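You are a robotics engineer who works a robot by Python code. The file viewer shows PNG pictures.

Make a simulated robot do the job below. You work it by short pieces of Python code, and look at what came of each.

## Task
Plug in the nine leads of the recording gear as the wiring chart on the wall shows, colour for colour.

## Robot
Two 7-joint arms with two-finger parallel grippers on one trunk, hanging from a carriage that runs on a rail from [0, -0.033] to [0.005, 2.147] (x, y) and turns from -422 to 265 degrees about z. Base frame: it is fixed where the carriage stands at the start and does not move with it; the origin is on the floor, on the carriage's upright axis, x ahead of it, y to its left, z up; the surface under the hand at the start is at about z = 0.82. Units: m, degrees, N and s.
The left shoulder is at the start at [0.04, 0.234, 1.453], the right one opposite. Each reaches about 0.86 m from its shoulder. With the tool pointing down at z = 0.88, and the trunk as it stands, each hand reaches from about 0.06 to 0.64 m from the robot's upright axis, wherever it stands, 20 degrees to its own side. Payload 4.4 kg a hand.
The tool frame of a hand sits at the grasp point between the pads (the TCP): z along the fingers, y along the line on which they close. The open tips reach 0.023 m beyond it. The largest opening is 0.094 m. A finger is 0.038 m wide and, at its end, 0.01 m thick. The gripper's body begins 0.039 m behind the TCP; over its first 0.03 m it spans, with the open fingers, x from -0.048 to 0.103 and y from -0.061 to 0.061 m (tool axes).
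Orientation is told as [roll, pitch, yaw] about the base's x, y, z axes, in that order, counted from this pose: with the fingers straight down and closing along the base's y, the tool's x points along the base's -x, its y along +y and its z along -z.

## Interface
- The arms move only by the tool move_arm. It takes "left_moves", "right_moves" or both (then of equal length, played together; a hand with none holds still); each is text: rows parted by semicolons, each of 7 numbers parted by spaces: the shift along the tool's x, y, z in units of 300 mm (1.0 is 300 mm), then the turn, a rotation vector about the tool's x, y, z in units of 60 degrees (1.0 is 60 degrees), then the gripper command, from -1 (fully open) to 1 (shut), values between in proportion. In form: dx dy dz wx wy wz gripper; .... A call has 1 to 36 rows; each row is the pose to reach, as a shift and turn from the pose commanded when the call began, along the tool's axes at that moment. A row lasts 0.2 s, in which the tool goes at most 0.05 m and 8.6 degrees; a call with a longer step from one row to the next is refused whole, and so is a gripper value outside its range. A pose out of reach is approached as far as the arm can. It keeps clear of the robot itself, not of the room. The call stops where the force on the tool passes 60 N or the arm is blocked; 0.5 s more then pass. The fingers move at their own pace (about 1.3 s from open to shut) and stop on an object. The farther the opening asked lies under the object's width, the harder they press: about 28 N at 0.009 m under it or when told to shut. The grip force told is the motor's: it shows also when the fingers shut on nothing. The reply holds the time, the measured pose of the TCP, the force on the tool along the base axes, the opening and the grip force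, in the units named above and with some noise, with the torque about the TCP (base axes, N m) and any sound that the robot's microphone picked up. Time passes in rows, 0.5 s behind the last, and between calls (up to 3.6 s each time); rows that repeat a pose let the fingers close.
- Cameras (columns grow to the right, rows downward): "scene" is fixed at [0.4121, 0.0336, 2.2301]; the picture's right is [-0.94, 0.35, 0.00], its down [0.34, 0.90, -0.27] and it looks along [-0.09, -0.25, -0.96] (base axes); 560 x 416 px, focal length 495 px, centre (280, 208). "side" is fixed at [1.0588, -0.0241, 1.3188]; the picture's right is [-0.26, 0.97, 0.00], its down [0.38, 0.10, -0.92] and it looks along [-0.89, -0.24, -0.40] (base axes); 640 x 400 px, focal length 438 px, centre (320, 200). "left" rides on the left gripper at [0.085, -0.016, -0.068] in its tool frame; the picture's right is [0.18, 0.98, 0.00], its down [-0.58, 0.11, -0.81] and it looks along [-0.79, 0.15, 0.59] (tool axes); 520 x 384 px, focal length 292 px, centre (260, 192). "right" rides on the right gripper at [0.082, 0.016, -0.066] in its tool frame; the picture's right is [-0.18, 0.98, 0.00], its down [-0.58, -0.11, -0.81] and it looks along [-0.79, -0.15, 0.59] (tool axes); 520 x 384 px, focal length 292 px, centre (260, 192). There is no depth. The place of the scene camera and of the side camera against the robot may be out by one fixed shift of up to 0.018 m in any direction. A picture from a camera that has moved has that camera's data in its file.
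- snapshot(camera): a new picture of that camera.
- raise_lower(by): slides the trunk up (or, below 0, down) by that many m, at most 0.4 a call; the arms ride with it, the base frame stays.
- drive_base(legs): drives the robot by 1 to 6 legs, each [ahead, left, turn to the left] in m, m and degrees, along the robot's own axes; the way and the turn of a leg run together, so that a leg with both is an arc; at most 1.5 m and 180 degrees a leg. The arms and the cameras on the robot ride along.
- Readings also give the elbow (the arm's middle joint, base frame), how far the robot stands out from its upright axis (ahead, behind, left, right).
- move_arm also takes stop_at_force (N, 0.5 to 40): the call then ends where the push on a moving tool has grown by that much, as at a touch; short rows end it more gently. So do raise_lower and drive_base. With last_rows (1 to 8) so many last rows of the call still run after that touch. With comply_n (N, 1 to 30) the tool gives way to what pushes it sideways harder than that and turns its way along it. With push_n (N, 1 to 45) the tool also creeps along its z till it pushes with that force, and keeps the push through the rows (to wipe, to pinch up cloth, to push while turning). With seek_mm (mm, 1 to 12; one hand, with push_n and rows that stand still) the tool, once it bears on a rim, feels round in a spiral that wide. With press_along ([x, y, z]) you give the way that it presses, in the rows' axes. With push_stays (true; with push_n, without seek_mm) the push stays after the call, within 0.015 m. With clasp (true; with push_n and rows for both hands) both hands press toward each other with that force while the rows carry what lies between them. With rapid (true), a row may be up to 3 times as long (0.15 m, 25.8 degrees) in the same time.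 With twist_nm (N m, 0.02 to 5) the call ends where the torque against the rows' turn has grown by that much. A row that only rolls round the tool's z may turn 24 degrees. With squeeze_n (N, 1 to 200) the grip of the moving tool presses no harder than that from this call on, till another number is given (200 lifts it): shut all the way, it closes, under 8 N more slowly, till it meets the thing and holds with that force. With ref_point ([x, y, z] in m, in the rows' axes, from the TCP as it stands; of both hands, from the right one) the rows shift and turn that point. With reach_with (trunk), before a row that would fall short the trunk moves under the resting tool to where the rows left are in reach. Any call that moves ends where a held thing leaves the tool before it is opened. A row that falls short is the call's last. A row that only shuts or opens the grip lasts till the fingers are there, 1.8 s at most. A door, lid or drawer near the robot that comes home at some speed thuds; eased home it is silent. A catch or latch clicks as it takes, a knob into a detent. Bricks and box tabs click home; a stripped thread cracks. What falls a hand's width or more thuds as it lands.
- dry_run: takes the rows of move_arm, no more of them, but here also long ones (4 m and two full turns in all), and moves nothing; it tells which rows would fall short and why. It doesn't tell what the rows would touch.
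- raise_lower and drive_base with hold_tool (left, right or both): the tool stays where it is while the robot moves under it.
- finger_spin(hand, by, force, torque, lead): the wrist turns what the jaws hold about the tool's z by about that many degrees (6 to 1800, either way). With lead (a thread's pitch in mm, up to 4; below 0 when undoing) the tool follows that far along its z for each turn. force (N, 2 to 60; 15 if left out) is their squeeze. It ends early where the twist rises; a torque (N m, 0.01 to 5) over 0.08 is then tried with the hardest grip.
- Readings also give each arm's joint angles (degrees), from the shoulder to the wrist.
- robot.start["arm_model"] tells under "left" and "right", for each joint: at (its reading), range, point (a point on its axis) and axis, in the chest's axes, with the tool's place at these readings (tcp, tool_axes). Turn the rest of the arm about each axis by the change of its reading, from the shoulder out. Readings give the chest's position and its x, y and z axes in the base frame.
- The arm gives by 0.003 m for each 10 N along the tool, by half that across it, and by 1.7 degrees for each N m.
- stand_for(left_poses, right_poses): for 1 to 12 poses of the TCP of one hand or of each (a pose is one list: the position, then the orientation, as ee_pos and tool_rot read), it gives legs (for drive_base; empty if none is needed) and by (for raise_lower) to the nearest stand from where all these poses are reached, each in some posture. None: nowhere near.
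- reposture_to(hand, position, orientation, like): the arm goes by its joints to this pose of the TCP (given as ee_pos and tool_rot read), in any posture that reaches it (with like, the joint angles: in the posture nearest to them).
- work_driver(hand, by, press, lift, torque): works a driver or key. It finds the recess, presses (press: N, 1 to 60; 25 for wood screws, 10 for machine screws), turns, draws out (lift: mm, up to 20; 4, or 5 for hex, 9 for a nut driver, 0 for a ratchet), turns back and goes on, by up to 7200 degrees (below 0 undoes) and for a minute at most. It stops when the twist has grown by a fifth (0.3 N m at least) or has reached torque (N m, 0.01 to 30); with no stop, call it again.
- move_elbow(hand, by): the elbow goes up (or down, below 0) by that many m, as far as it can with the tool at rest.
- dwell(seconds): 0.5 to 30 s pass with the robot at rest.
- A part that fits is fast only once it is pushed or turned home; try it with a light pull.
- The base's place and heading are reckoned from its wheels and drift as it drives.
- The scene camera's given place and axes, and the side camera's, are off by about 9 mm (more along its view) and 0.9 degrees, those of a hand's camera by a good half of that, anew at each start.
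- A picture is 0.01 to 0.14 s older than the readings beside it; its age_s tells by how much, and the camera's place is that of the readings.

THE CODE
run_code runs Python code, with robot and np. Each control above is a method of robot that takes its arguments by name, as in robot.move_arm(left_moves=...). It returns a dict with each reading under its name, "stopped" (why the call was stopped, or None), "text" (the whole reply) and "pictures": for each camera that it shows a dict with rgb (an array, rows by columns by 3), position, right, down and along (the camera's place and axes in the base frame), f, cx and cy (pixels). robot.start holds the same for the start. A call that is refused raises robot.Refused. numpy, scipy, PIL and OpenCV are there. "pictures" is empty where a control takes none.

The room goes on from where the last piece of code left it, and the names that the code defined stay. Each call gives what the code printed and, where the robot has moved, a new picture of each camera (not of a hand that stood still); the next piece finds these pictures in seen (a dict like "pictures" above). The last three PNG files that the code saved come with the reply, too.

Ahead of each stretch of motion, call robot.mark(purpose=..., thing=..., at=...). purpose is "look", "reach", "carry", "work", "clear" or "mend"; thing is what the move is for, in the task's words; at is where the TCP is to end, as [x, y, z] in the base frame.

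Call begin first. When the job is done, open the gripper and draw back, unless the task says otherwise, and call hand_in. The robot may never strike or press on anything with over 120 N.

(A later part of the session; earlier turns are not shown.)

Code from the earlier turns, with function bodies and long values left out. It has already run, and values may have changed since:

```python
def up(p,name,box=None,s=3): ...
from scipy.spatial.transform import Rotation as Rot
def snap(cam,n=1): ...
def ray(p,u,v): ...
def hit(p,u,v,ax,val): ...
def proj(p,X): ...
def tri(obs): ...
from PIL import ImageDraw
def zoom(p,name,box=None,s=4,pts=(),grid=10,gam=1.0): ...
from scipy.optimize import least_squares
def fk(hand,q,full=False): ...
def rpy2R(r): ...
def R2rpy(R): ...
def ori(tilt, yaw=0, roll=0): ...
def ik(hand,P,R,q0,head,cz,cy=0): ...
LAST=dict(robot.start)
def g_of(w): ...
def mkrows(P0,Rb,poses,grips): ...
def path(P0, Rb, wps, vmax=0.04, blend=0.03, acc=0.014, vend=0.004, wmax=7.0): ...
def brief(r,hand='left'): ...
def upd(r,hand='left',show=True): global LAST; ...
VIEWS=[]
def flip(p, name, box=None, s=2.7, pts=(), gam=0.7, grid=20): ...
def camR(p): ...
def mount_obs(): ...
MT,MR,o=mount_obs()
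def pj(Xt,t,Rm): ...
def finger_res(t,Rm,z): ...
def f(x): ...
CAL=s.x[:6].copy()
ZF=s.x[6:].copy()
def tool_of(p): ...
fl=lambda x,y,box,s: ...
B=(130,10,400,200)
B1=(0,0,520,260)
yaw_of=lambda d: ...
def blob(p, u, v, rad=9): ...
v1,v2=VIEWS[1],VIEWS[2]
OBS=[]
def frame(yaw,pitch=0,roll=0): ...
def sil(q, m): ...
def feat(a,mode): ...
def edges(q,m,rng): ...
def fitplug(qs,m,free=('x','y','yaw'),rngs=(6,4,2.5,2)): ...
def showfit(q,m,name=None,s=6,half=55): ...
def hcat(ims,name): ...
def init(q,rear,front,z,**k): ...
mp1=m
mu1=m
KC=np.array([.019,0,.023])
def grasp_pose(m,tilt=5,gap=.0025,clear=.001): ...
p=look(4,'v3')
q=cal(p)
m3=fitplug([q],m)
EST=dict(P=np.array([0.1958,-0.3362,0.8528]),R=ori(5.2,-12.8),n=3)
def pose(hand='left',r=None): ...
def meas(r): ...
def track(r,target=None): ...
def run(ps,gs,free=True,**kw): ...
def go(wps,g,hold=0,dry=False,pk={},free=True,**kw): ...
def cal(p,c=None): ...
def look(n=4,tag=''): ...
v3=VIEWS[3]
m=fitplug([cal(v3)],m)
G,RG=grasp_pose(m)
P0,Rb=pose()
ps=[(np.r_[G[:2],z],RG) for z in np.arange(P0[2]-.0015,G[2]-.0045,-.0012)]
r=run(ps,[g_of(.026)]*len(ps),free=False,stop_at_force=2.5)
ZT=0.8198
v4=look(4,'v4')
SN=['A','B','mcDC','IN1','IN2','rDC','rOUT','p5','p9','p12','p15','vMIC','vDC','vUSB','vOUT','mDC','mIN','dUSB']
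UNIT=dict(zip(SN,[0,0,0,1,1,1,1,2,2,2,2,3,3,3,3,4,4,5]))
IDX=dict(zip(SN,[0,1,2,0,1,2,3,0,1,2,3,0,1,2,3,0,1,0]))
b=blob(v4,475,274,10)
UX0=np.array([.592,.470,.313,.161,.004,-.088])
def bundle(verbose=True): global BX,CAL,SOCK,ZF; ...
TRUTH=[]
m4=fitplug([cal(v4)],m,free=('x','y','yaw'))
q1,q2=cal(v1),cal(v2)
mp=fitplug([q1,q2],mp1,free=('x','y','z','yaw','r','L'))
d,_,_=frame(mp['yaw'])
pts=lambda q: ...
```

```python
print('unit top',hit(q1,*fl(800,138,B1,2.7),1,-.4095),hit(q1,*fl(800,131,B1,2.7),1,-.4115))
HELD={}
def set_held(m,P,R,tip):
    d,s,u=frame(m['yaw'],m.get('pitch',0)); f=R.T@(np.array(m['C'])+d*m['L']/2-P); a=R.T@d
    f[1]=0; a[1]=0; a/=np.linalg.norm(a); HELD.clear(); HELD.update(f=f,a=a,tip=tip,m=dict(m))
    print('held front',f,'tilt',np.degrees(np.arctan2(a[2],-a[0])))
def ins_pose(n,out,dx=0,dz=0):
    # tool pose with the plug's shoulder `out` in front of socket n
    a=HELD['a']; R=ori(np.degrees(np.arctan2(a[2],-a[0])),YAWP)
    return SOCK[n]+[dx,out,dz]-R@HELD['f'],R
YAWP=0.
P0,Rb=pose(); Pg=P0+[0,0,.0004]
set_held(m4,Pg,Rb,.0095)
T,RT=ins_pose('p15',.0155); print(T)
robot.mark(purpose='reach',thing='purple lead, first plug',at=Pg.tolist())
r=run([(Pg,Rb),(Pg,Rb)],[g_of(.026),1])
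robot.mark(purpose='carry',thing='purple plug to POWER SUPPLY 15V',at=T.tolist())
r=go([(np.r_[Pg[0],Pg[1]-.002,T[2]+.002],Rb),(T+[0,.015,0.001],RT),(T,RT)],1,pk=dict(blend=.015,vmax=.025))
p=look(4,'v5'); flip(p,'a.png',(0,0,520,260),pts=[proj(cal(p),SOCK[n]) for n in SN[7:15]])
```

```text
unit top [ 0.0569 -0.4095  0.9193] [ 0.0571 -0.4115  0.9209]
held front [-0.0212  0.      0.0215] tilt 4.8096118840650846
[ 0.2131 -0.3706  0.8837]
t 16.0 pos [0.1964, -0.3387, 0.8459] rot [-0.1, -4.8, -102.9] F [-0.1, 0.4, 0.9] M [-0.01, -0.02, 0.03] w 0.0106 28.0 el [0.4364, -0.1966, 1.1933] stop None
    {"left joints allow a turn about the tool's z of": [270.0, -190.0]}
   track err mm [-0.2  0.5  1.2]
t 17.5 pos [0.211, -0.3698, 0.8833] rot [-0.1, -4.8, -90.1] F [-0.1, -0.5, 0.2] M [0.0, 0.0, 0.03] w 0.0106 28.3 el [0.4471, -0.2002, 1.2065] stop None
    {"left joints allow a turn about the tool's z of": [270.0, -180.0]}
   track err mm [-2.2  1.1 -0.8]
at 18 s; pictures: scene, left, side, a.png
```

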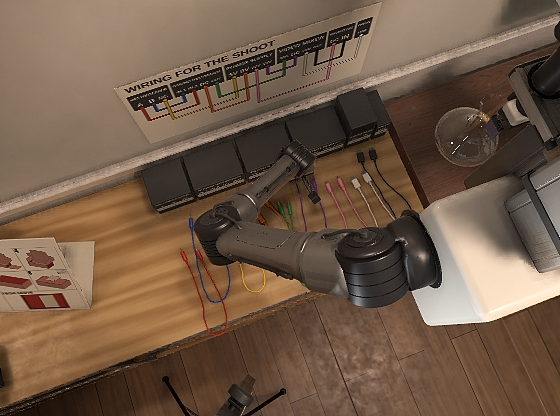

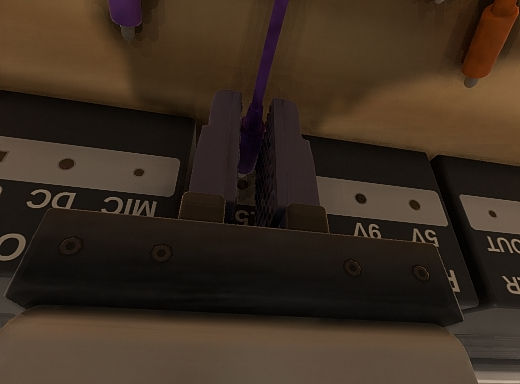

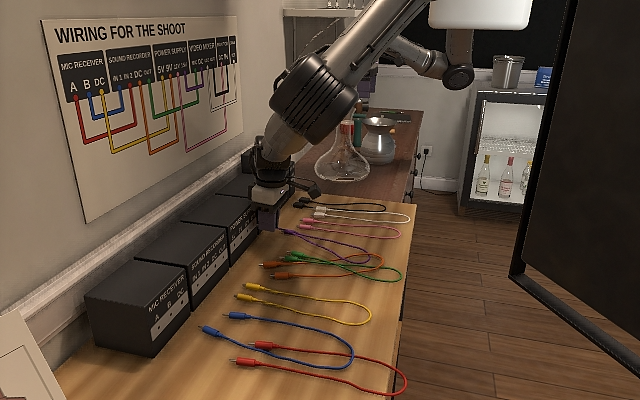

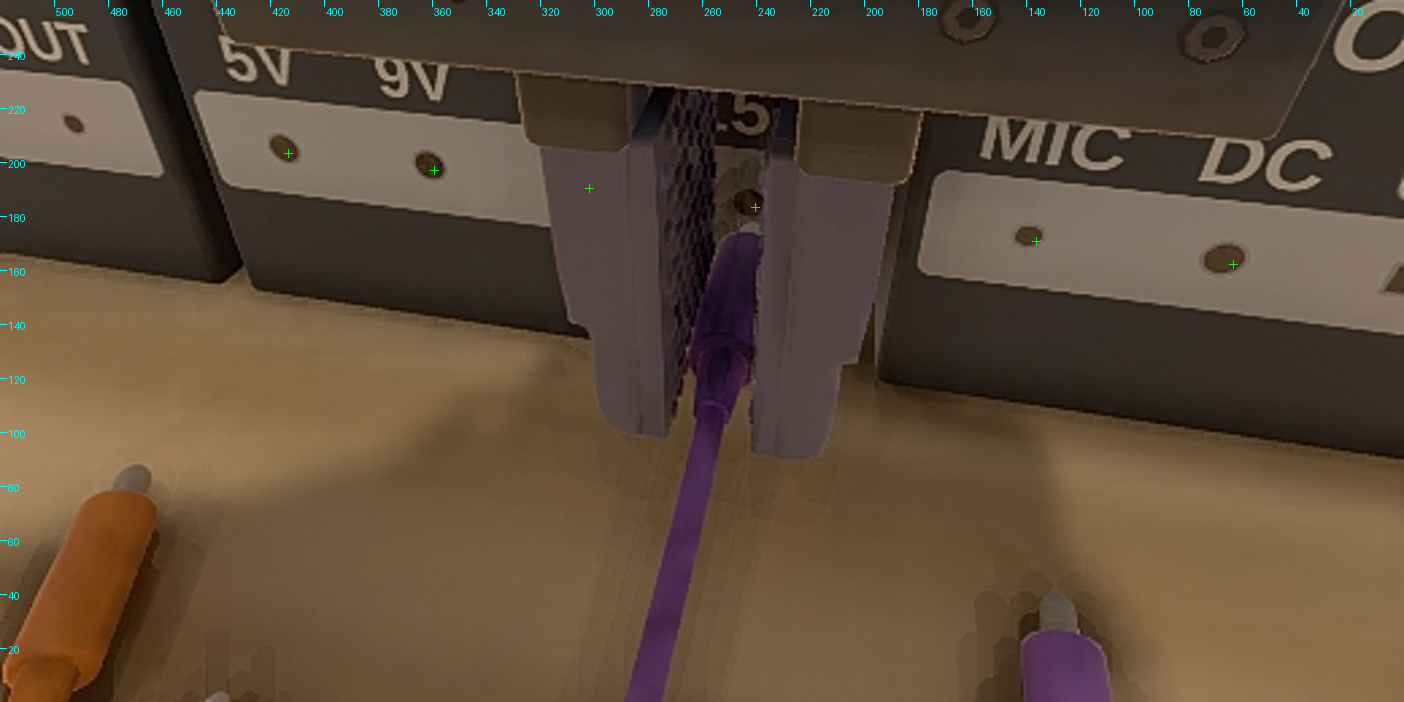

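```python
USED=set()
KIND=dict(zip(SN,'jjdjjdjddddjduhdhu'))
SIZE={'j':(.0038,.0038),'d':(.0058,.0058),'u':(.0125,.005),'h':(.0145,.005)}
def occluded(p,X,margin):
    P,R=p['est']; t=MT+CAL[:3]; Xt=R.T@(X-P); w=p['w']/2
    S=t+np.linspace(.2,1,160)[:,None]*(Xt-t); mg=margin*np.linspace(.2,1,160)
    ay=abs(S[:,1])
    fing=(abs(S[:,0])<.019+mg)&(S[:,2]<.023+mg)&(S[:,2]>-.05)&(ay>w-mg)&(ay<w+np.where(S[:,2]>.003,.011,.016)+mg)
    body=(abs(S[:,0])<.027+mg)&(S[:,2]<-.039+mg)&(ay<.056+mg)
    return bool(fing.any() or body.any())
def observe(p,skip=(),maxd=6):
    q=cal(p); got=[]
    for n in SN:
        if n in USED or n in skip: continue
        X=SOCK[n]; dd=(X-q['position'])@q['along']
        if dd<.03: continue
        u,v=proj(q,X); sw,sh=SIZE[KIND[n]]; px=np.linalg.norm(proj(q,X+[sw/2,0,0])-[u,v]); rad=int(px+6)
        if not(rad+1<u<519-rad and rad+1<v<383-rad) or occluded(p,X,sw/2+.001): continue
        b=blob(p,u,v,rad)
        if b is None: continue
        c=proj(q,[X+[sw/2,0,0],X+[0,0,sh/2]])-[u,v]; A=abs(c[0,0]*c[1,1]-c[0,1]*c[1,0])*(np.pi if KIND[n] in 'jd' else 4)
        if np.linalg.norm(b[0]-[u,v])<maxd and .65<b[1]/A<1.5: OBS.append((p,n,*b[0])); got.append((n,np.round(b[0]-[u,v],1).tolist(),round(b[1]/A,2)))
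    return got
def adj_pose(p):
    P,R=p['est']; d=p.get('adj',np.zeros(6)); return P+d[:3],Rot.from_rotvec(d[3:]).as_matrix()@R
def cala(p): 
    k=dict(p); k['est']=adj_pose(p); return cal(k)
v5=p; print(observe(p)); bundle(); print(p['adj'][:3]*1000,np.degrees(p['adj'][3:]),SOCK['p15'])
def held_model(p):
    P,R=adj_pose(p); a=R@HELD['a']; m=dict(HELD['m']); m.update(C=P+R@HELD['f']-a*m['L']/2,yaw=yaw_of(a),pitch=np.degrees(np.arcsin(a[2]))); return m
def show_ins(p,n,name='a.png'):
    q=cala(p); m=held_model(p); d,_,_=frame(m['yaw'],m['pitch']); tip=m['C']+d*(m['L']/2+HELD['tip'])
    c=proj(q,m['C']); box=(int(c[0]-50),int(c[1]-55),int(c[0]+50),int(c[1]+60)); s=7
    im=flip(q,None,box,s,[proj(q,SOCK[n])],gam=.5,grid=10); dr=ImageDraw.Draw(im)
    for x,y in list(proj(q,sil(q,m)[0]))+[proj(q,tip)]:
        x,y=(box[2]-x)*s,(box[3]-y)*s; dr.ellipse([x-1.5,y-1.5,x+1.5,y+1.5],fill=(0,255,255))
    hcat([im,flip(q,None,box,s,gam=.5,grid=10)],name); print('tip-socket mm',np.round((tip-SOCK[n])*1000,1))
show_ins(p,'p15')
```

```text
[('p5', [1.7, 1.7], np.float64(1.38)), ('p9', [1.8, 1.7], np.float64(1.34)), ('vDC', [3.3, 2.0], np.float64(1.33))]
CAL [ 0.0007  0.0034 -0.0054] [ 0.049  -0.3388 -0.2291] sp,y,sl,z,zs [ 0.0341 -0.4099 -0.0006  0.8641 -0.0004] sd [0.0002 0.0012 0.0035 0.001  0.0016] ux [ 0.592   0.4713  0.3161  0.1606  0.0053 -0.088 ] cost 7.341593365705342 107
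[-0.5973  0.1501 -0.3253] [ 0.0218  0.0541 -0.0482] [ 0.2138 -0.41    0.8641]
tip-socket mm [-2.1  7.4 -0.6]
at 18 s; pictures: a.png
```

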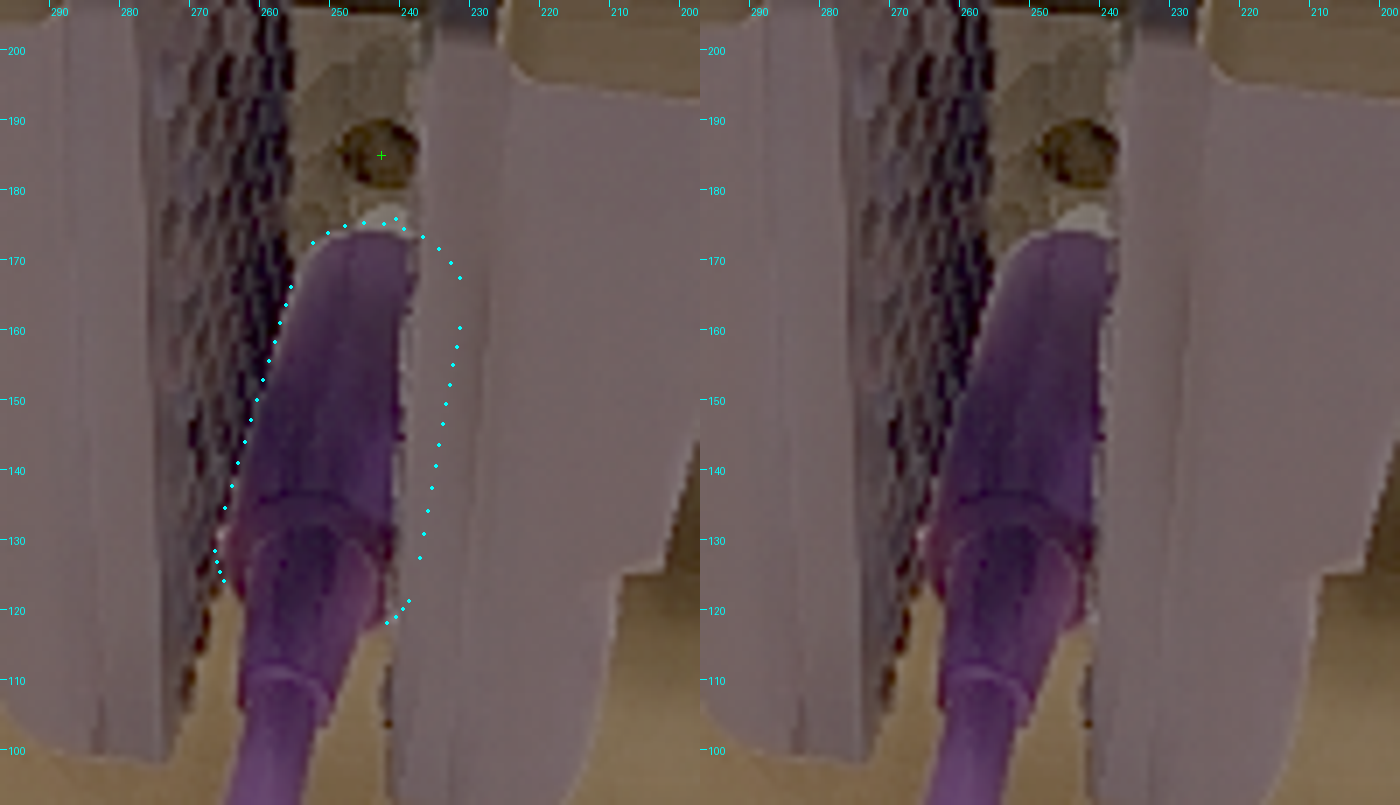

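```python
SIZE={'j':(.0047,.0047),'d':(.0067,.0067),'u':(.0135,.0057),'h':(.0155,.0057)}
def adopt(p):
    P,R=adj_pose(p); EST.update(P=P,R=R,n=3)
def depth(n):
    P,R=pose(); e=(P+R@HELD['f']-SOCK[n])*1000; print('   shoulder-socket mm',np.round(e,1)); return e
def insert(n,force=14,over=.003,dx=0,dz=0,step=.002,g=1):
    P0,Rb=pose(); out0=(P0+Rb@HELD['f']-SOCK[n])[1]
    o1=min(out0,HELD['tip']+.004)
    outs=[(out0+o1)/2,o1]+list(np.arange(o1-step,-over-1e-4,-step))
    ps=[ins_pose(n,o,dx,dz) for o in outs]
    robot.mark(purpose='work',thing='press the %s plug home in %s'%(HELD.get('name',''),NAME[n]),at=ins_pose(n,0)[0].tolist())
    r=run(ps,[g]*len(ps),free=False,stop_at_force=force); depth(n); return r
NAME=dict(zip(SN,['MIC RECEIVER A','MIC RECEIVER B','MIC RECEIVER DC','SOUND RECORDER IN 1','SOUND RECORDER IN 2','SOUND RECORDER DC','SOUND RECORDER OUT','POWER SUPPLY 5V','POWER SUPPLY 9V','POWER SUPPLY 12V','POWER SUPPLY 15V','VIDEO MIXER MIC','VIDEO MIXER DC','VIDEO MIXER USB','VIDEO MIXER OUT','MONITOR DC','MONITOR IN','DRIVE USB']))
HELD['name']='purple'
adopt(v5); r=insert('p15')
p=look(4,'v6'); USED.add('p15'); print(observe(p)); bundle(); print(p.get('adj')); show_ins(p,'p15')
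```

```text
t 20.1 pos [0.2122, -0.3824, 0.8851] rot [0.0, -4.8, -90.2] F [0.0, 3.3, 0.8] M [0.0, -0.01, 0.01] w 0.0106 28.4 el [0.4413, -0.2015, 1.2071] stop stopped in row 10 (left hand): the force on the tool changed by as much as was asked; the commanded pose now lies on the row's line, as far along as the tool got
    {"left joints allow a turn about the tool's z of": [270.0, -180.0], 'stopped in row 10 (left hand)': "the force on the tool changed by as much as was asked; the commanded pose now lies on the row's line, as far along as the tool got"}
   shoulder-socket mm [-1.5  4.9  1.8]
[('rOUT', [-0.8, 0.7], np.float64(1.08)), ('p5', [-1.4, 0.5], np.float64(1.04)), ('p9', [-1.8, 0.4], np.float64(1.04)), ('vMIC', [-3.5, -0.1], np.float64(1.06)), ('vDC', [-4.1, -0.2], np.float64(1.04))]
CAL [ 0.0005  0.0035 -0.0051] [ 0.0715 -0.3482 -0.1833] sp,y,sl,z,zs [ 0.034  -0.4097 -0.0012  0.8643 -0.0004] sd [0.0001 0.0011 0.0032 0.001  0.0015] ux [ 0.592   0.47    0.3152  0.1602  0.0054 -0.088 ] cost 9.945059508707825 123
[ 0.0008 -0.0002 -0.0004  0.0002  0.0007  0.0006]
tip-socket mm [-0.2 -5.1  1.2]
at 20 s; pictures: scene, left, side, a.png
```

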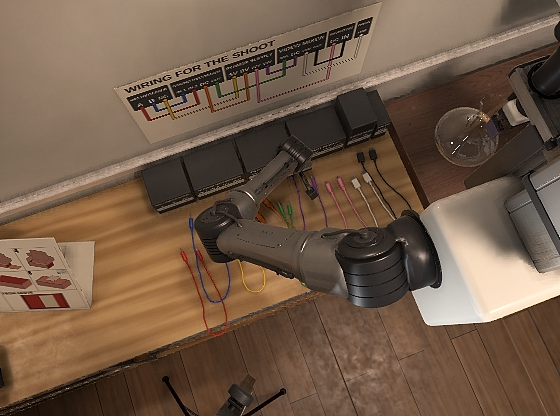

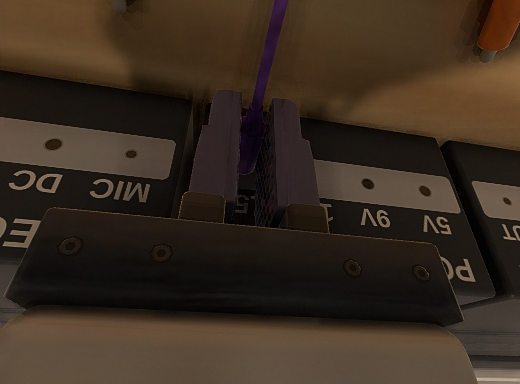

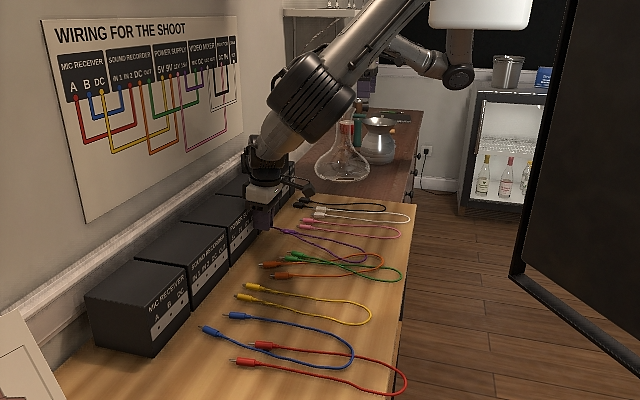

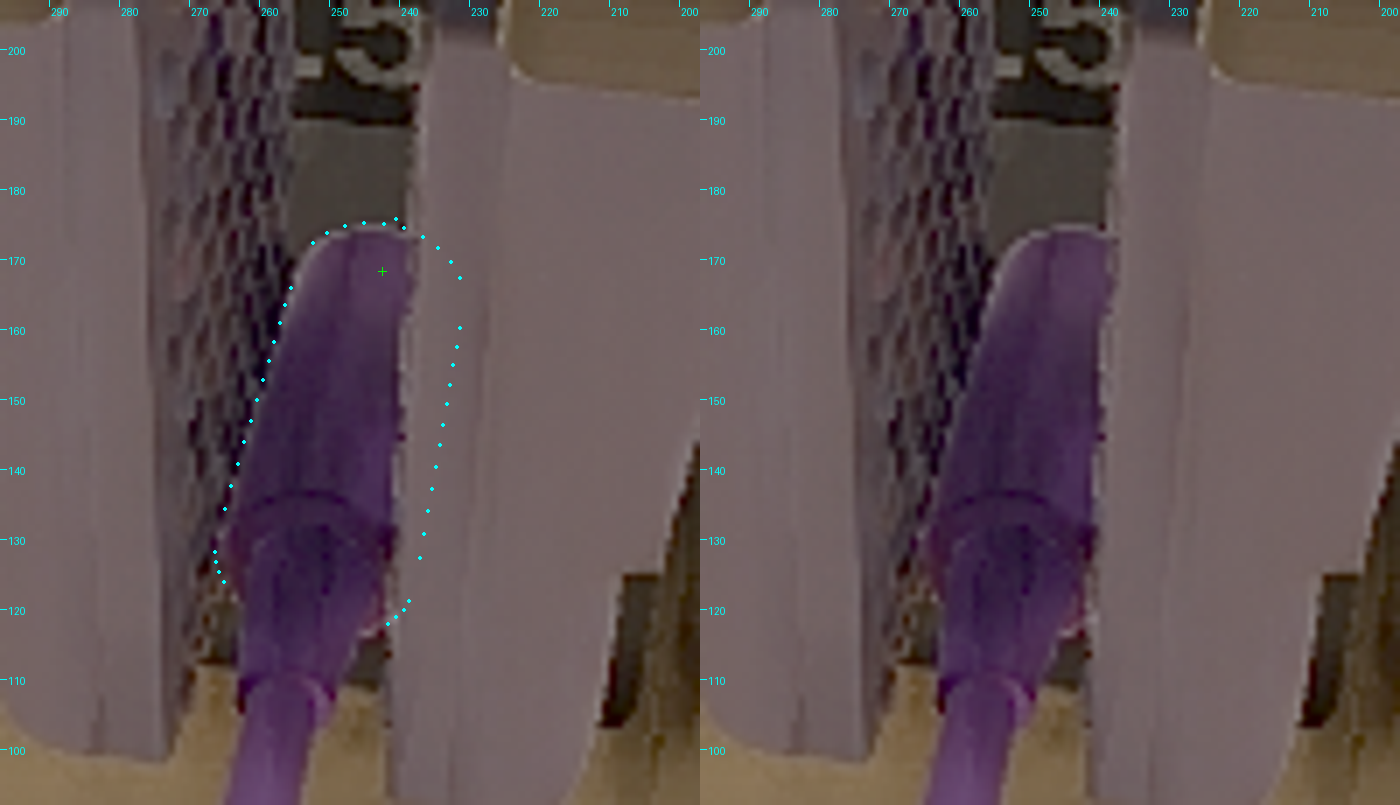

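```python
adopt(p)
def press(n,force=22,rows=8,shift=(0,0,0),g=1,**kw):
    P0,Rb=pose(); ps=[(P0+shift,Rb)]*rows
    r=run(ps,[g]*rows,free=False,push_n=force,press_along=[float(v) for v in HELD['a']],**kw); depth(n); return r
r=press('p15',22,8,(0,0,-.0007)); print(r['text'])
p=look(4,'v7'); print(observe(p)); bundle(); print(p.get('adj')); show_ins(p,'p15')
```

```text
t 21.9 pos [0.2136, -0.3852, 0.8842] rot [-0.1, -4.1, -90.1] F [0.7, 21.7, 12.5] M [0.06, -0.02, 0.03] w 0.0106 27.9 el [0.4401, -0.2105, 1.2134] stop None
    {'left_mean force': [0.59, 17.8, 11.28], 'right_mean force': [0.06, -0.17, 0.02], "left joints allow a turn about the tool's z of": [260.0, -180.0], 'heard': 'snap'}
   shoulder-socket mm [0.  1.5 0.3]
time_s: 21.9
left_ee_pos: [0.2136, -0.3852, 0.8842]
left_tool_rot: [-0.1, -4.1, -90.1]
left_wrist_force: [0.7, 21.7, 12.5]
left_mean force: [0.59, 17.8, 11.28]
left_moment: [0.06, -0.02, 0.03]
left_grip_width: 0.0106
left_finger_force: 27.9
left_joint angles: [37.6, 38.4, -83.3, 88.1, 43.6, -61.7, 59.5]
left_elbow: [0.4401, -0.2105, 1.2134]
right_ee_pos: [-0.3081, -0.2372, 1.1092]
right_tool_rot: [0.1, 0.2, -90.5]
right_wrist_force: [0.2, -1.4, -0.8]
right_mean force: [0.06, -0.17, 0.02]
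right_moment: [0.01, 0.02, -0.02]
right_grip_width: 0.0941
right_finger_force: 0.2
right_joint angles: [-11.7, 37.9, -5.2, 139.5, 39.8, -114.9, 34.5]
right_elbow: [-0.4627, 0.0233, 1.1581]
left joints allow a turn about the tool's z of: [260.0, -180.0]
trunk travel left (down, up): [-0.591, 0.179]
robot x, y, heading: [0.0022, 0.0289, -90.5]
stands out: [0.461, 0.094, 0.518, 0.542]
chest position: [0.0009, 0.0318, 1.4537]
chest axes: [[-0.0092, -1.0, -0.0027], [1.0, -0.0092, 0.0004], [-0.0004, -0.0027, 1.0]]
heard: snap
[('p5', [0.7, -1.3], np.float64(1.02)), ('p9', [0.6, -1.4], np.float64(1.01)), ('vMIC', [0.6, -1.7], np.float64(1.05)), ('vDC', [0.5, -1.6], np.float64(1.01))]
CAL [ 0.0005  0.0035 -0.0053] [ 0.0721 -0.2988 -0.1944] sp,y,sl,z,zs [ 0.034  -0.4093 -0.0007  0.8643 -0.0002] sd [0.0001 0.001  0.003  0.001  0.0015] ux [ 0.592   0.4699  0.3152  0.1602  0.0054 -0.088 ] cost 10.865948593412963 137
[-0.0001 -0.0004  0.0004 -0.0004  0.0002 -0.0003]
tip-socket mm [-0.1 -8.6  0.6]
at 22 s; pictures: scene, left, side, a.png
```

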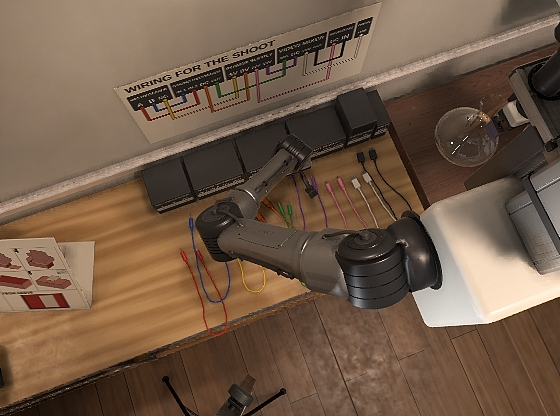

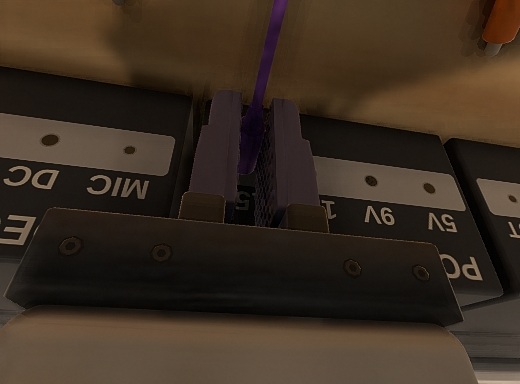

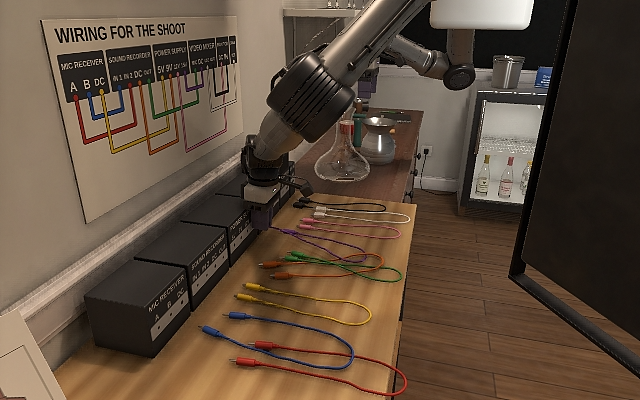

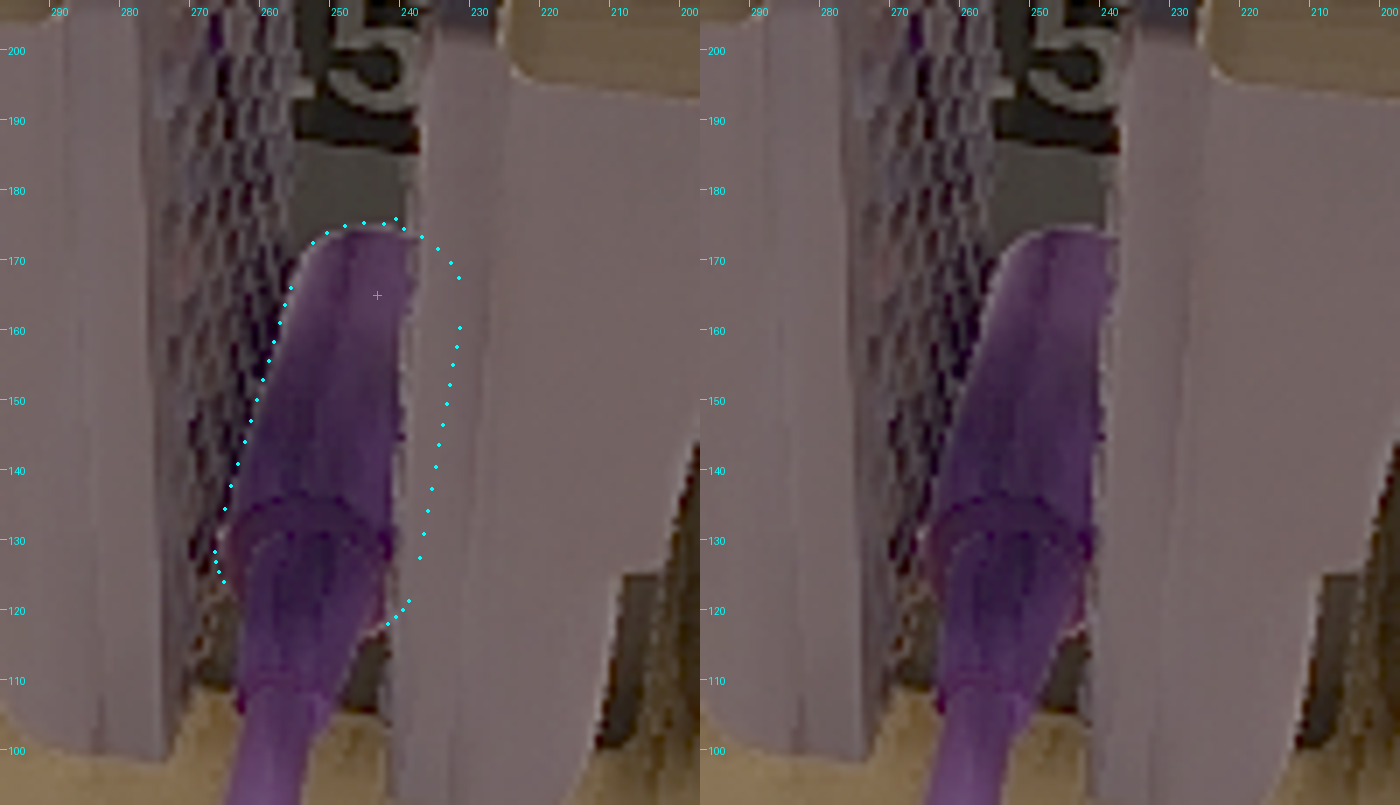

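```python
r=upd(robot.dwell(seconds=0.5)); track(r); depth('p15'); print(r['chest position'])
```

```text
t 22.4 pos [0.2136, -0.3852, 0.8842] rot [-0.1, -4.1, -90.1] F [1.8, 20.7, 12.0] M [0.08, 0.01, 0.07] w 0.0106 27.6 el [0.4401, -0.2105, 1.2134] stop None
    {'left_mean force': [0.96, 21.47, 12.12], 'right_mean force': [-0.35, -0.01, -0.15]}
   shoulder-socket mm [0.  1.2 0.3]
[0.0009, 0.0318, 1.4537]
at 22 s; pictures: scene, side
```

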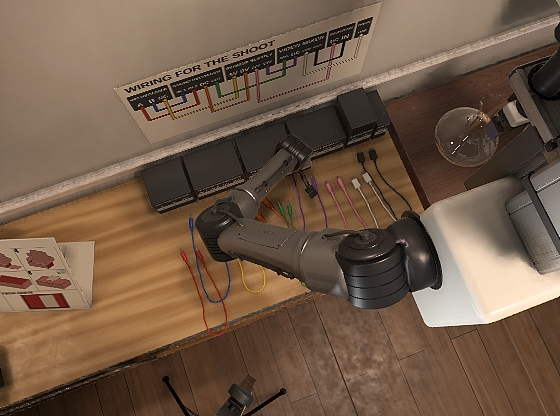

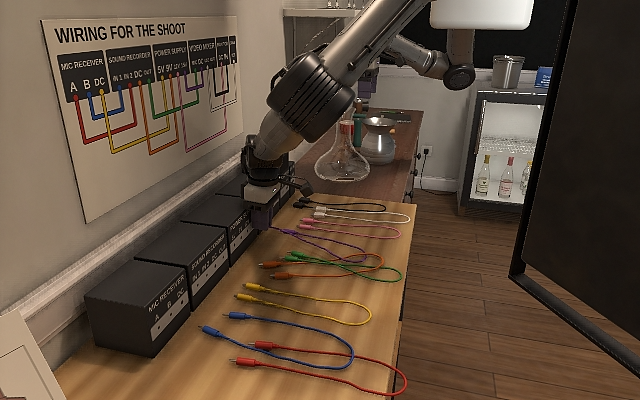

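```python
def shift(d,g=1,n=3,hold=2,**kw):
    P0,Rb=pose(); ps=[(P0+np.array(d)*(i+1)/n,Rb) for i in range(n)]; ps+=[ps[-1]]*hold
    return run(ps,[g]*len(ps),free=False,**kw)
robot.mark(purpose='work',thing='light pull on the purple plug',at=pose()[0].tolist())
r=shift([0,.0045,.0005],n=2,hold=3); depth('p15'); print(r['chest position'])
```

```text
t 23.5 pos [0.2136, -0.3851, 0.8841] rot [-0.1, -4.3, -90.1] F [-0.6, 13.5, 8.1] M [0.11, -0.04, 0.01] w 0.0106 28.4 el [0.4422, -0.2064, 1.2071] stop None
    {'left_mean force': [-0.39, 13.51, 7.8], 'right_mean force': [-0.24, 0.2, -0.05], "left joints allow a turn about the tool's z of": [270.0, -180.0]}
   shoulder-socket mm [-0.2  1.4  0. ]
[0.0003, 0.0314, 1.4528]
at 24 s; pictures: scene, side
```

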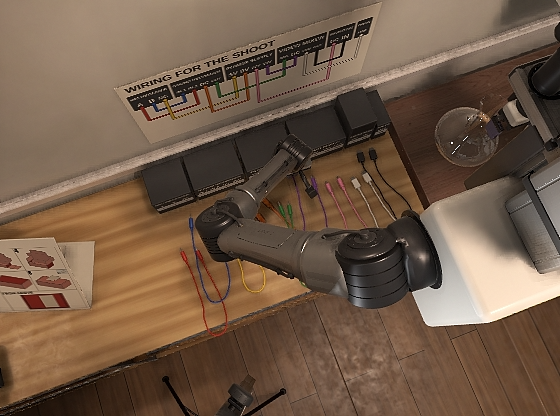

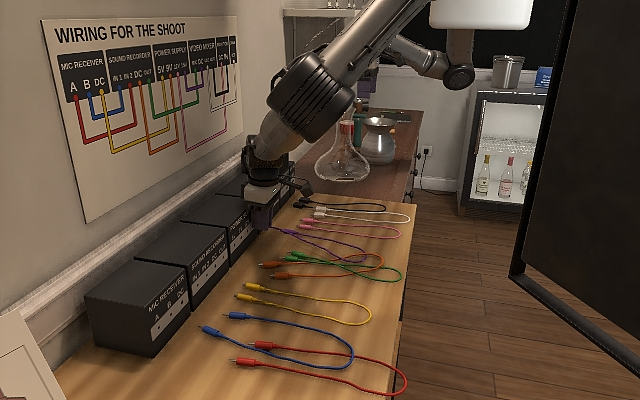

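```python
r=shift([0,.0092,.001],n=3,hold=3); depth('p15'); print(r['chest position'])
p=look(4,'v8'); print(observe(p)); bundle(); print(p.get('adj')); show_ins(p,'p15')
```

```text
t 24.8 pos [0.2137, -0.3848, 0.8839] rot [-0.2, -4.9, -90.2] F [-0.9, -3.3, -1.7] M [0.05, 0.01, 0.0] w 0.0106 28.2 el [0.4431, -0.2035, 1.208] stop None
    {'left_mean force': [-1.43, -2.99, -2.32], 'right_mean force': [-0.17, -0.13, 0.2], "left joints allow a turn about the tool's z of": [270.0, -180.0]}
   shoulder-socket mm [0.2 1.5 0.2]
[0.0, 0.0313, 1.4537]
[('p5', [0.9, -1.2], np.float64(1.01)), ('p9', [0.8, -1.4], np.float64(1.02)), ('vMIC', [0.9, -1.7], np.float64(1.05)), ('vDC', [0.7, -1.7], np.float64(1.02))]
CAL [ 0.0005  0.0035 -0.0055] [ 0.0703 -0.2576 -0.2088] sp,y,sl,z,zs [ 0.034  -0.4091 -0.0003  0.8643 -0.0001] sd [0.0001 0.001  0.0029 0.001  0.0015] ux [ 0.592   0.4699  0.3152  0.1603  0.0055 -0.088 ] cost 11.9949144936122 151
[-0.0002 -0.0004  0.0004 -0.0004  0.0004 -0.0001]
tip-socket mm [-0.1 -8.6  0.7]
at 25 s; pictures: scene, side, a.png
```

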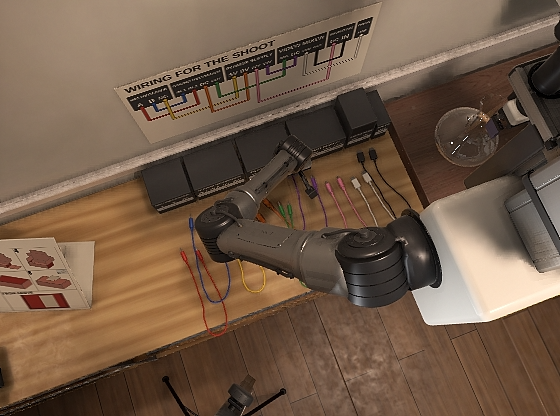

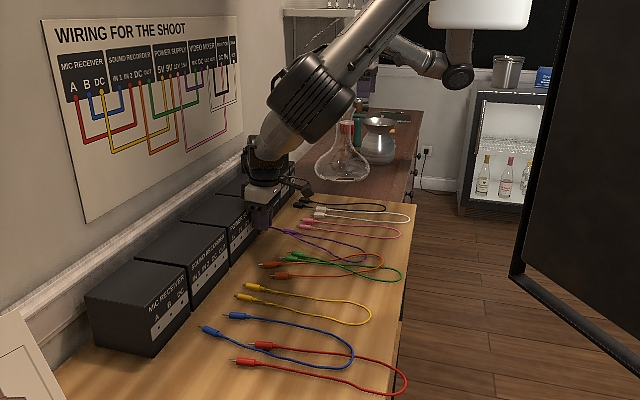

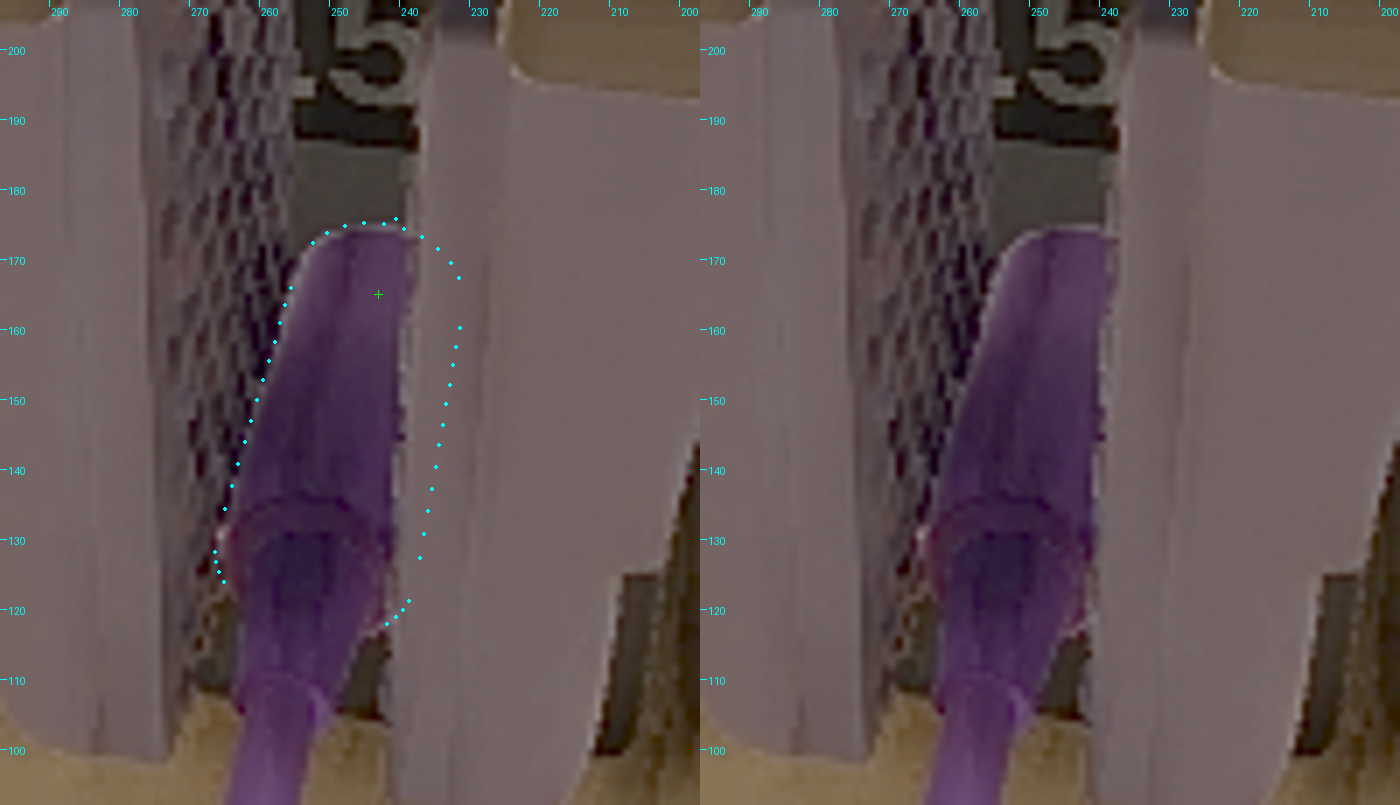

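```python
sd=snap('side',4); zoom(sd,'c.png',(215,140,325,250),8,gam=.55)
for k in range(3): pass
# drop the duplicate view at the same pose
OBS[:]=[o for o in OBS if o[0] is not p]; bundle()
q1=cal(v1)
mpk2=fitplug([q1],init(q1,fl(613,897,B,5.2),fl(645,725,B,5.2),.8255,r=.006,L=.0272)); print(mpk2)
def hover(m,tilt=5,up=.042,back=.018):
    G,RG=grasp_pose(m,tilt); d,_,_=frame(m['yaw']); return G+[0,0,up]-d*back,RG
def release_to(wps,w_next,w_rel=.019,lift=.028,thing='',vmax=.04):
    P0,Rb=pose()
    robot.mark(purpose='clear',thing='let go of the %s plug'%HELD.get('name',''),at=(P0+[0,0,lift]).tolist())
    run([(P0,Rb)],[g_of(w_rel)],free=False)
    P0,Rb=pose()
    robot.mark(purpose='reach',thing=thing,at=np.array(wps[-1][0]).tolist())
    return go([(P0+[0,.006,lift],Rb)]+wps,lambda i,n:g_of(w_rel if i<3 else w_next),pk=dict(blend=.014,vmax=vmax))
H,RH=hover(mpk2); print(H)
r=release_to([(np.r_[H[0]+.03,H[1]-.01,.91],RH),(H,RH)],.026,thing='pink lead, first plug')
p=look(4,'h2'); print(observe(p)); bundle(); flip(p,'a.png',(0,0,520,260))
mm=fitplug([cala(p)],mpk2); print(mm); showfit(cala(p),mm,'b.png')
```

```text
CAL [ 0.0005  0.0035 -0.0053] [ 0.0721 -0.2988 -0.1944] sp,y,sl,z,zs [ 0.034  -0.4093 -0.0007  0.8643 -0.0002] sd [0.0001 0.001  0.003  0.001  0.0015] ux [ 0.592   0.4699  0.3152  0.1602  0.0054 -0.088 ] cost 10.865948593415474 137
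{'C': array([ 0.0818, -0.3144,  0.8255]), 'yaw': np.float64(4.931652505780702), 'r': 0.006, 'L': 0.0272, 'err': 0.12237763279468529}
[ 0.0794 -0.2867  0.8874]
t 26.2 pos [0.214, -0.3849, 0.8851] rot [-0.2, -4.8, -90.2] F [-0.4, 0.5, 0.1] M [0.01, 0.01, 0.0] w 0.0187 0.2 el [0.4454, -0.2041, 1.2052] stop None
    {'left_mean force': [0.06, -0.58, -0.48], 'right_mean force': [-0.06, -0.15, -0.16], "left joints allow a turn about the tool's z of": [270.0, -180.0]}
t 28.3 pos [0.0809, -0.2843, 0.8895] rot [0.0, -5.3, -85.0] F [0.7, 0.3, 0.4] M [0.03, -0.01, 0.01] w 0.0256 0.0 el [0.3726, -0.1857, 1.1531] stop None
    {"left joints allow a turn about the tool's z of": [300.0, -150.0]}
   track err mm [1.3 2.6 1.6]
[('rOUT', [-0.6, 0.4], np.float64(1.08))]
CAL [ 0.0004  0.0035 -0.0053] [ 0.0675 -0.2844 -0.2123] sp,y,sl,z,zs [ 0.034  -0.4094 -0.0005  0.8643 -0.0002] sd [0.0001 0.001  0.003  0.001  0.0015] ux [ 0.592   0.4699  0.3152  0.1602  0.0054 -0.088 ] cost 11.054590172601968 145
{'C': array([ 0.0821, -0.3143,  0.8255]), 'yaw': np.float64(4.6104444734637475), 'r': 0.006, 'L': 0.0272, 'err': 0.07629608271334767}
at 28 s; pictures: scene, left, side, c.png, a.png, b.png
```

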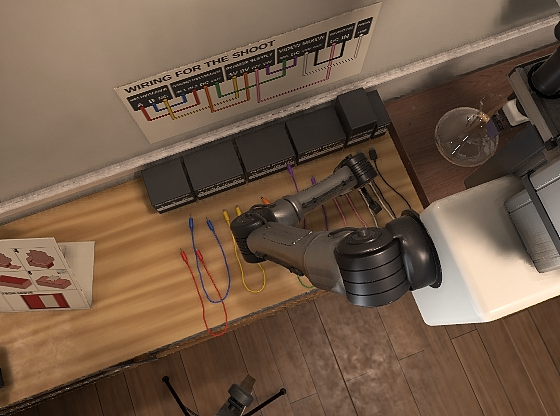

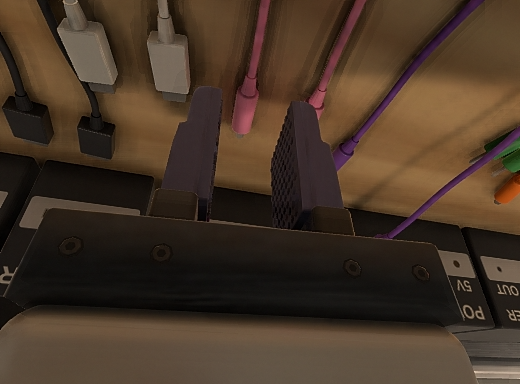

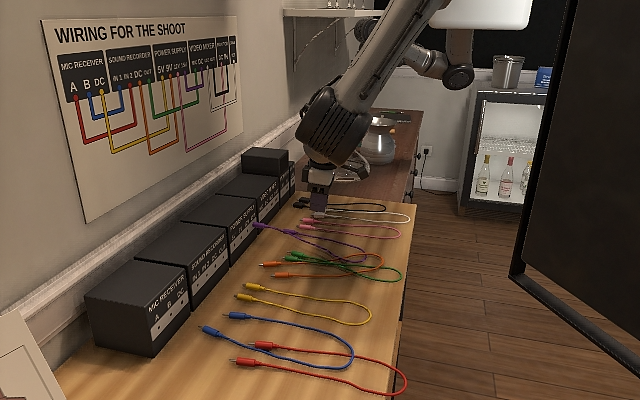

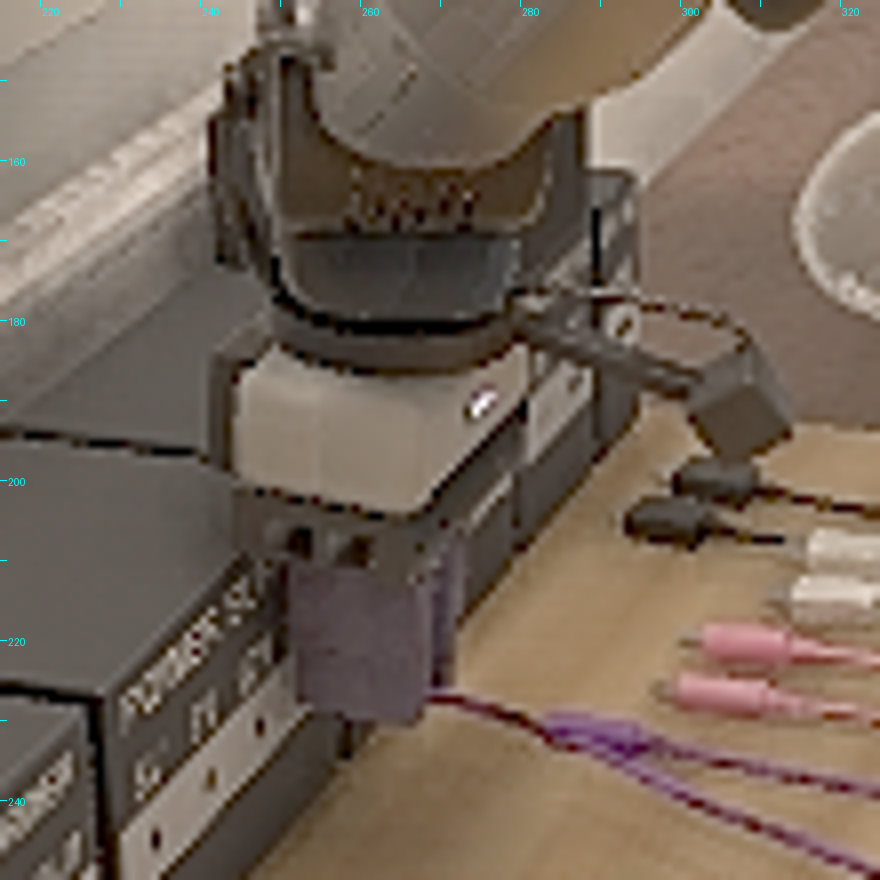

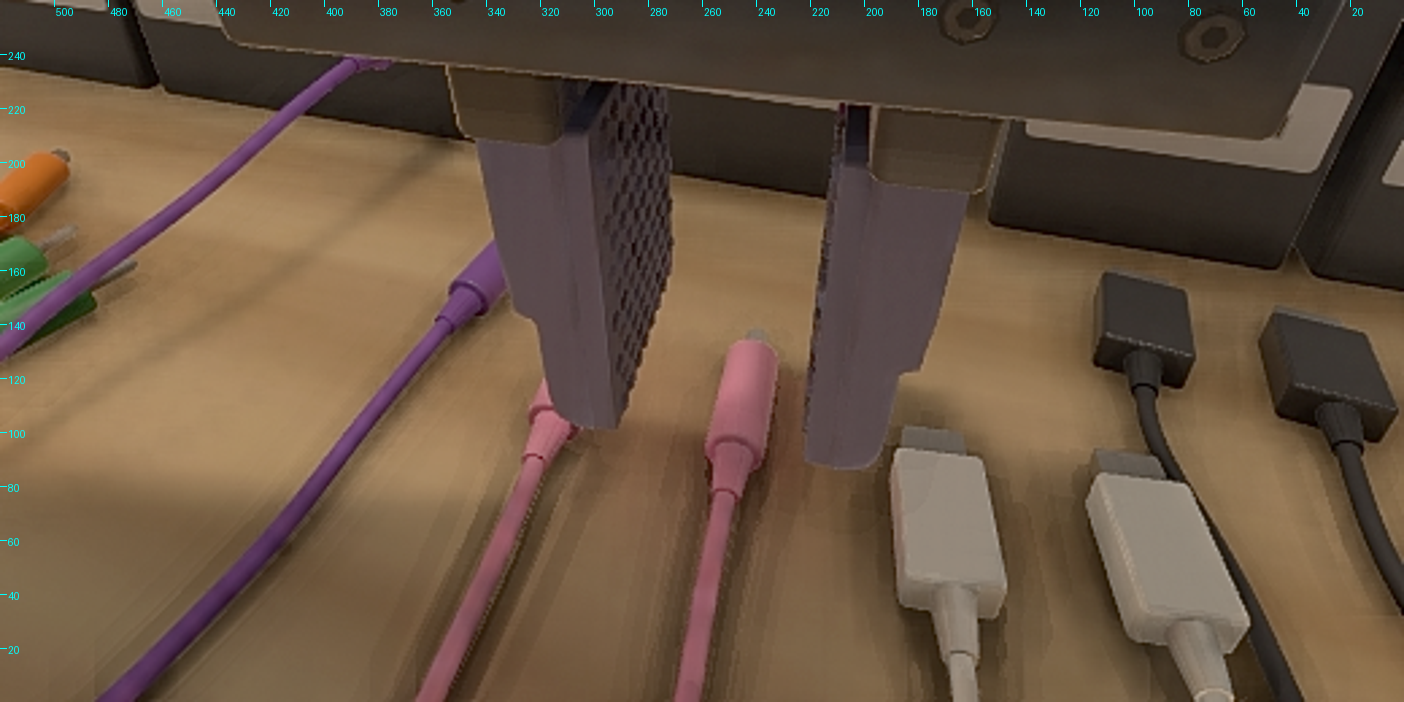

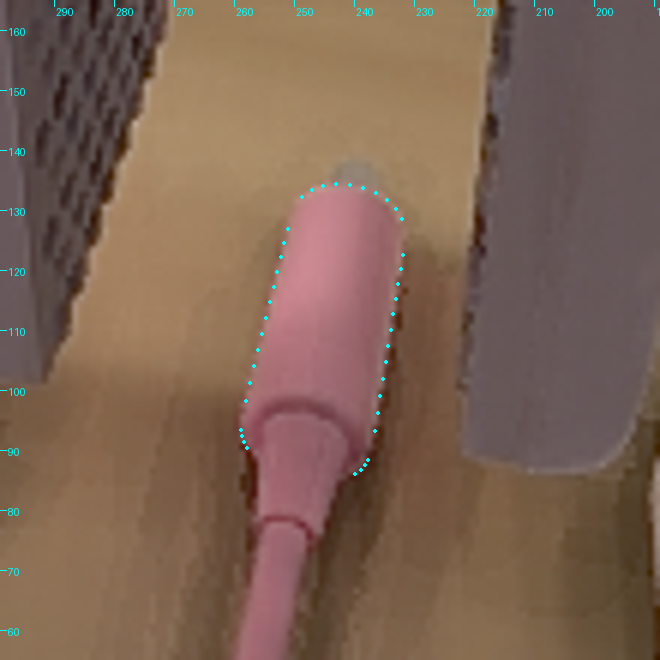

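```python
TIP={'d':.0095,'j':.014,'u':.012,'h':.009}
def pick(m,name,kind,w=.026,tilt=5,gap=.0025,clear=.0006,pre=None):
    G,RG=grasp_pose(m,tilt,gap,clear)
    robot.mark(purpose='reach',thing=name+' plug',at=G.tolist())
    P0,Rb=pose(); ps=path(P0,Rb,(pre or [])+[(G+[0,0,.022],RG),(G,RG)],blend=.012,vmax=.02,vend=.002,acc=.008)
    ps+=[ps[-1]]*2; gs=[g_of(w)]*len(ps); gs[-1]=1
    r=run(ps,gs); set_held(m,G,RG,TIP[kind]); HELD['name']=name; return r
def carry(n,ztr=None,out=None,via=(),vmax=.035,yback=.022):
    out=out or HELD['tip']+.006
    T,RT=ins_pose(n,out,0,DZ); P0,Rb=pose()
    ztr=T[2]+(.002 if ztr is None else ztr)
    wps=[(np.r_[P0[0],P0[1],ztr],Rb)]+list(via)+[(np.r_[T[0],max(T[1]+yback,min(P0[1],T[1]+.04)) if ztr>T[2]+.005 else T[1]+.015,ztr],RT),(T+[0,.008,0],RT),(T,RT)]
    robot.mark(purpose='carry',thing='%s plug to %s'%(HELD['name'],NAME[n]),at=T.tolist())
    r=go(wps,1,hold=1,pk=dict(blend=.02,vmax=vmax))
    p=look(4,'pre '+n); print(observe(p,skip=(n,))); bundle(); print('adj',np.round(p.get('adj',np.zeros(6))[:3]*1000,1)); show_ins(p,n); adopt(p); return p
DZ=.0004
adopt(p)
r=pick(mm,'pink','d')
assert r['left_grip_width']>.009
p=carry('p12',ztr=.022)
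```

```text
t 30.4 pos [0.0801, -0.3054, 0.8449] rot [-0.1, -5.0, -85.6] F [0.6, 0.4, 3.5] M [0.05, -0.02, -0.02] w 0.0106 28.3 el [0.3572, -0.1864, 1.1471] stop None
    {'left_mean force': [0.37, 0.78, 3.16], 'right_mean force': [-0.08, -0.07, 0.05], "left joints allow a turn about the tool's z of": [290.0, -150.0]}
   track err mm [-0.7 -0.4 -0.1]
held front [-0.0216  0.      0.0214] tilt 5.000000000000001
t 32.9 pos [0.2471, -0.3704, 0.8841] rot [0.4, -5.2, -90.0] F [0.0, 0.4, 0.2] M [-0.01, 0.01, 0.01] w 0.0105 28.2 el [0.4674, -0.187, 1.2172] stop None
    {"left joints allow a turn about the tool's z of": [270.0, -180.0]}
   track err mm [-0.2 -0.  -0. ]
[('rDC', [-1.5, -0.7], np.float64(1.01)), ('rOUT', [-1.0, -0.6], np.float64(1.05)), ('p5', [-0.4, -0.2], np.float64(0.98)), ('vMIC', [0.0, 0.8], np.float64(1.06))]
CAL [ 0.0004  0.0035 -0.0053] [ 0.0641 -0.2896 -0.2007] sp,y,sl,z,zs [ 0.034  -0.4095 -0.0011  0.8642 -0.0006] sd [0.0001 0.001  0.0028 0.001  0.0015] ux [ 0.592   0.47    0.3152  0.1602  0.0054 -0.088 ] cost 12.518382129170636 159
adj [-0.   0.3  0.1]
tip-socket mm [0.  6.4 0.6]
at 33 s; pictures: scene, left, side, a.png
```

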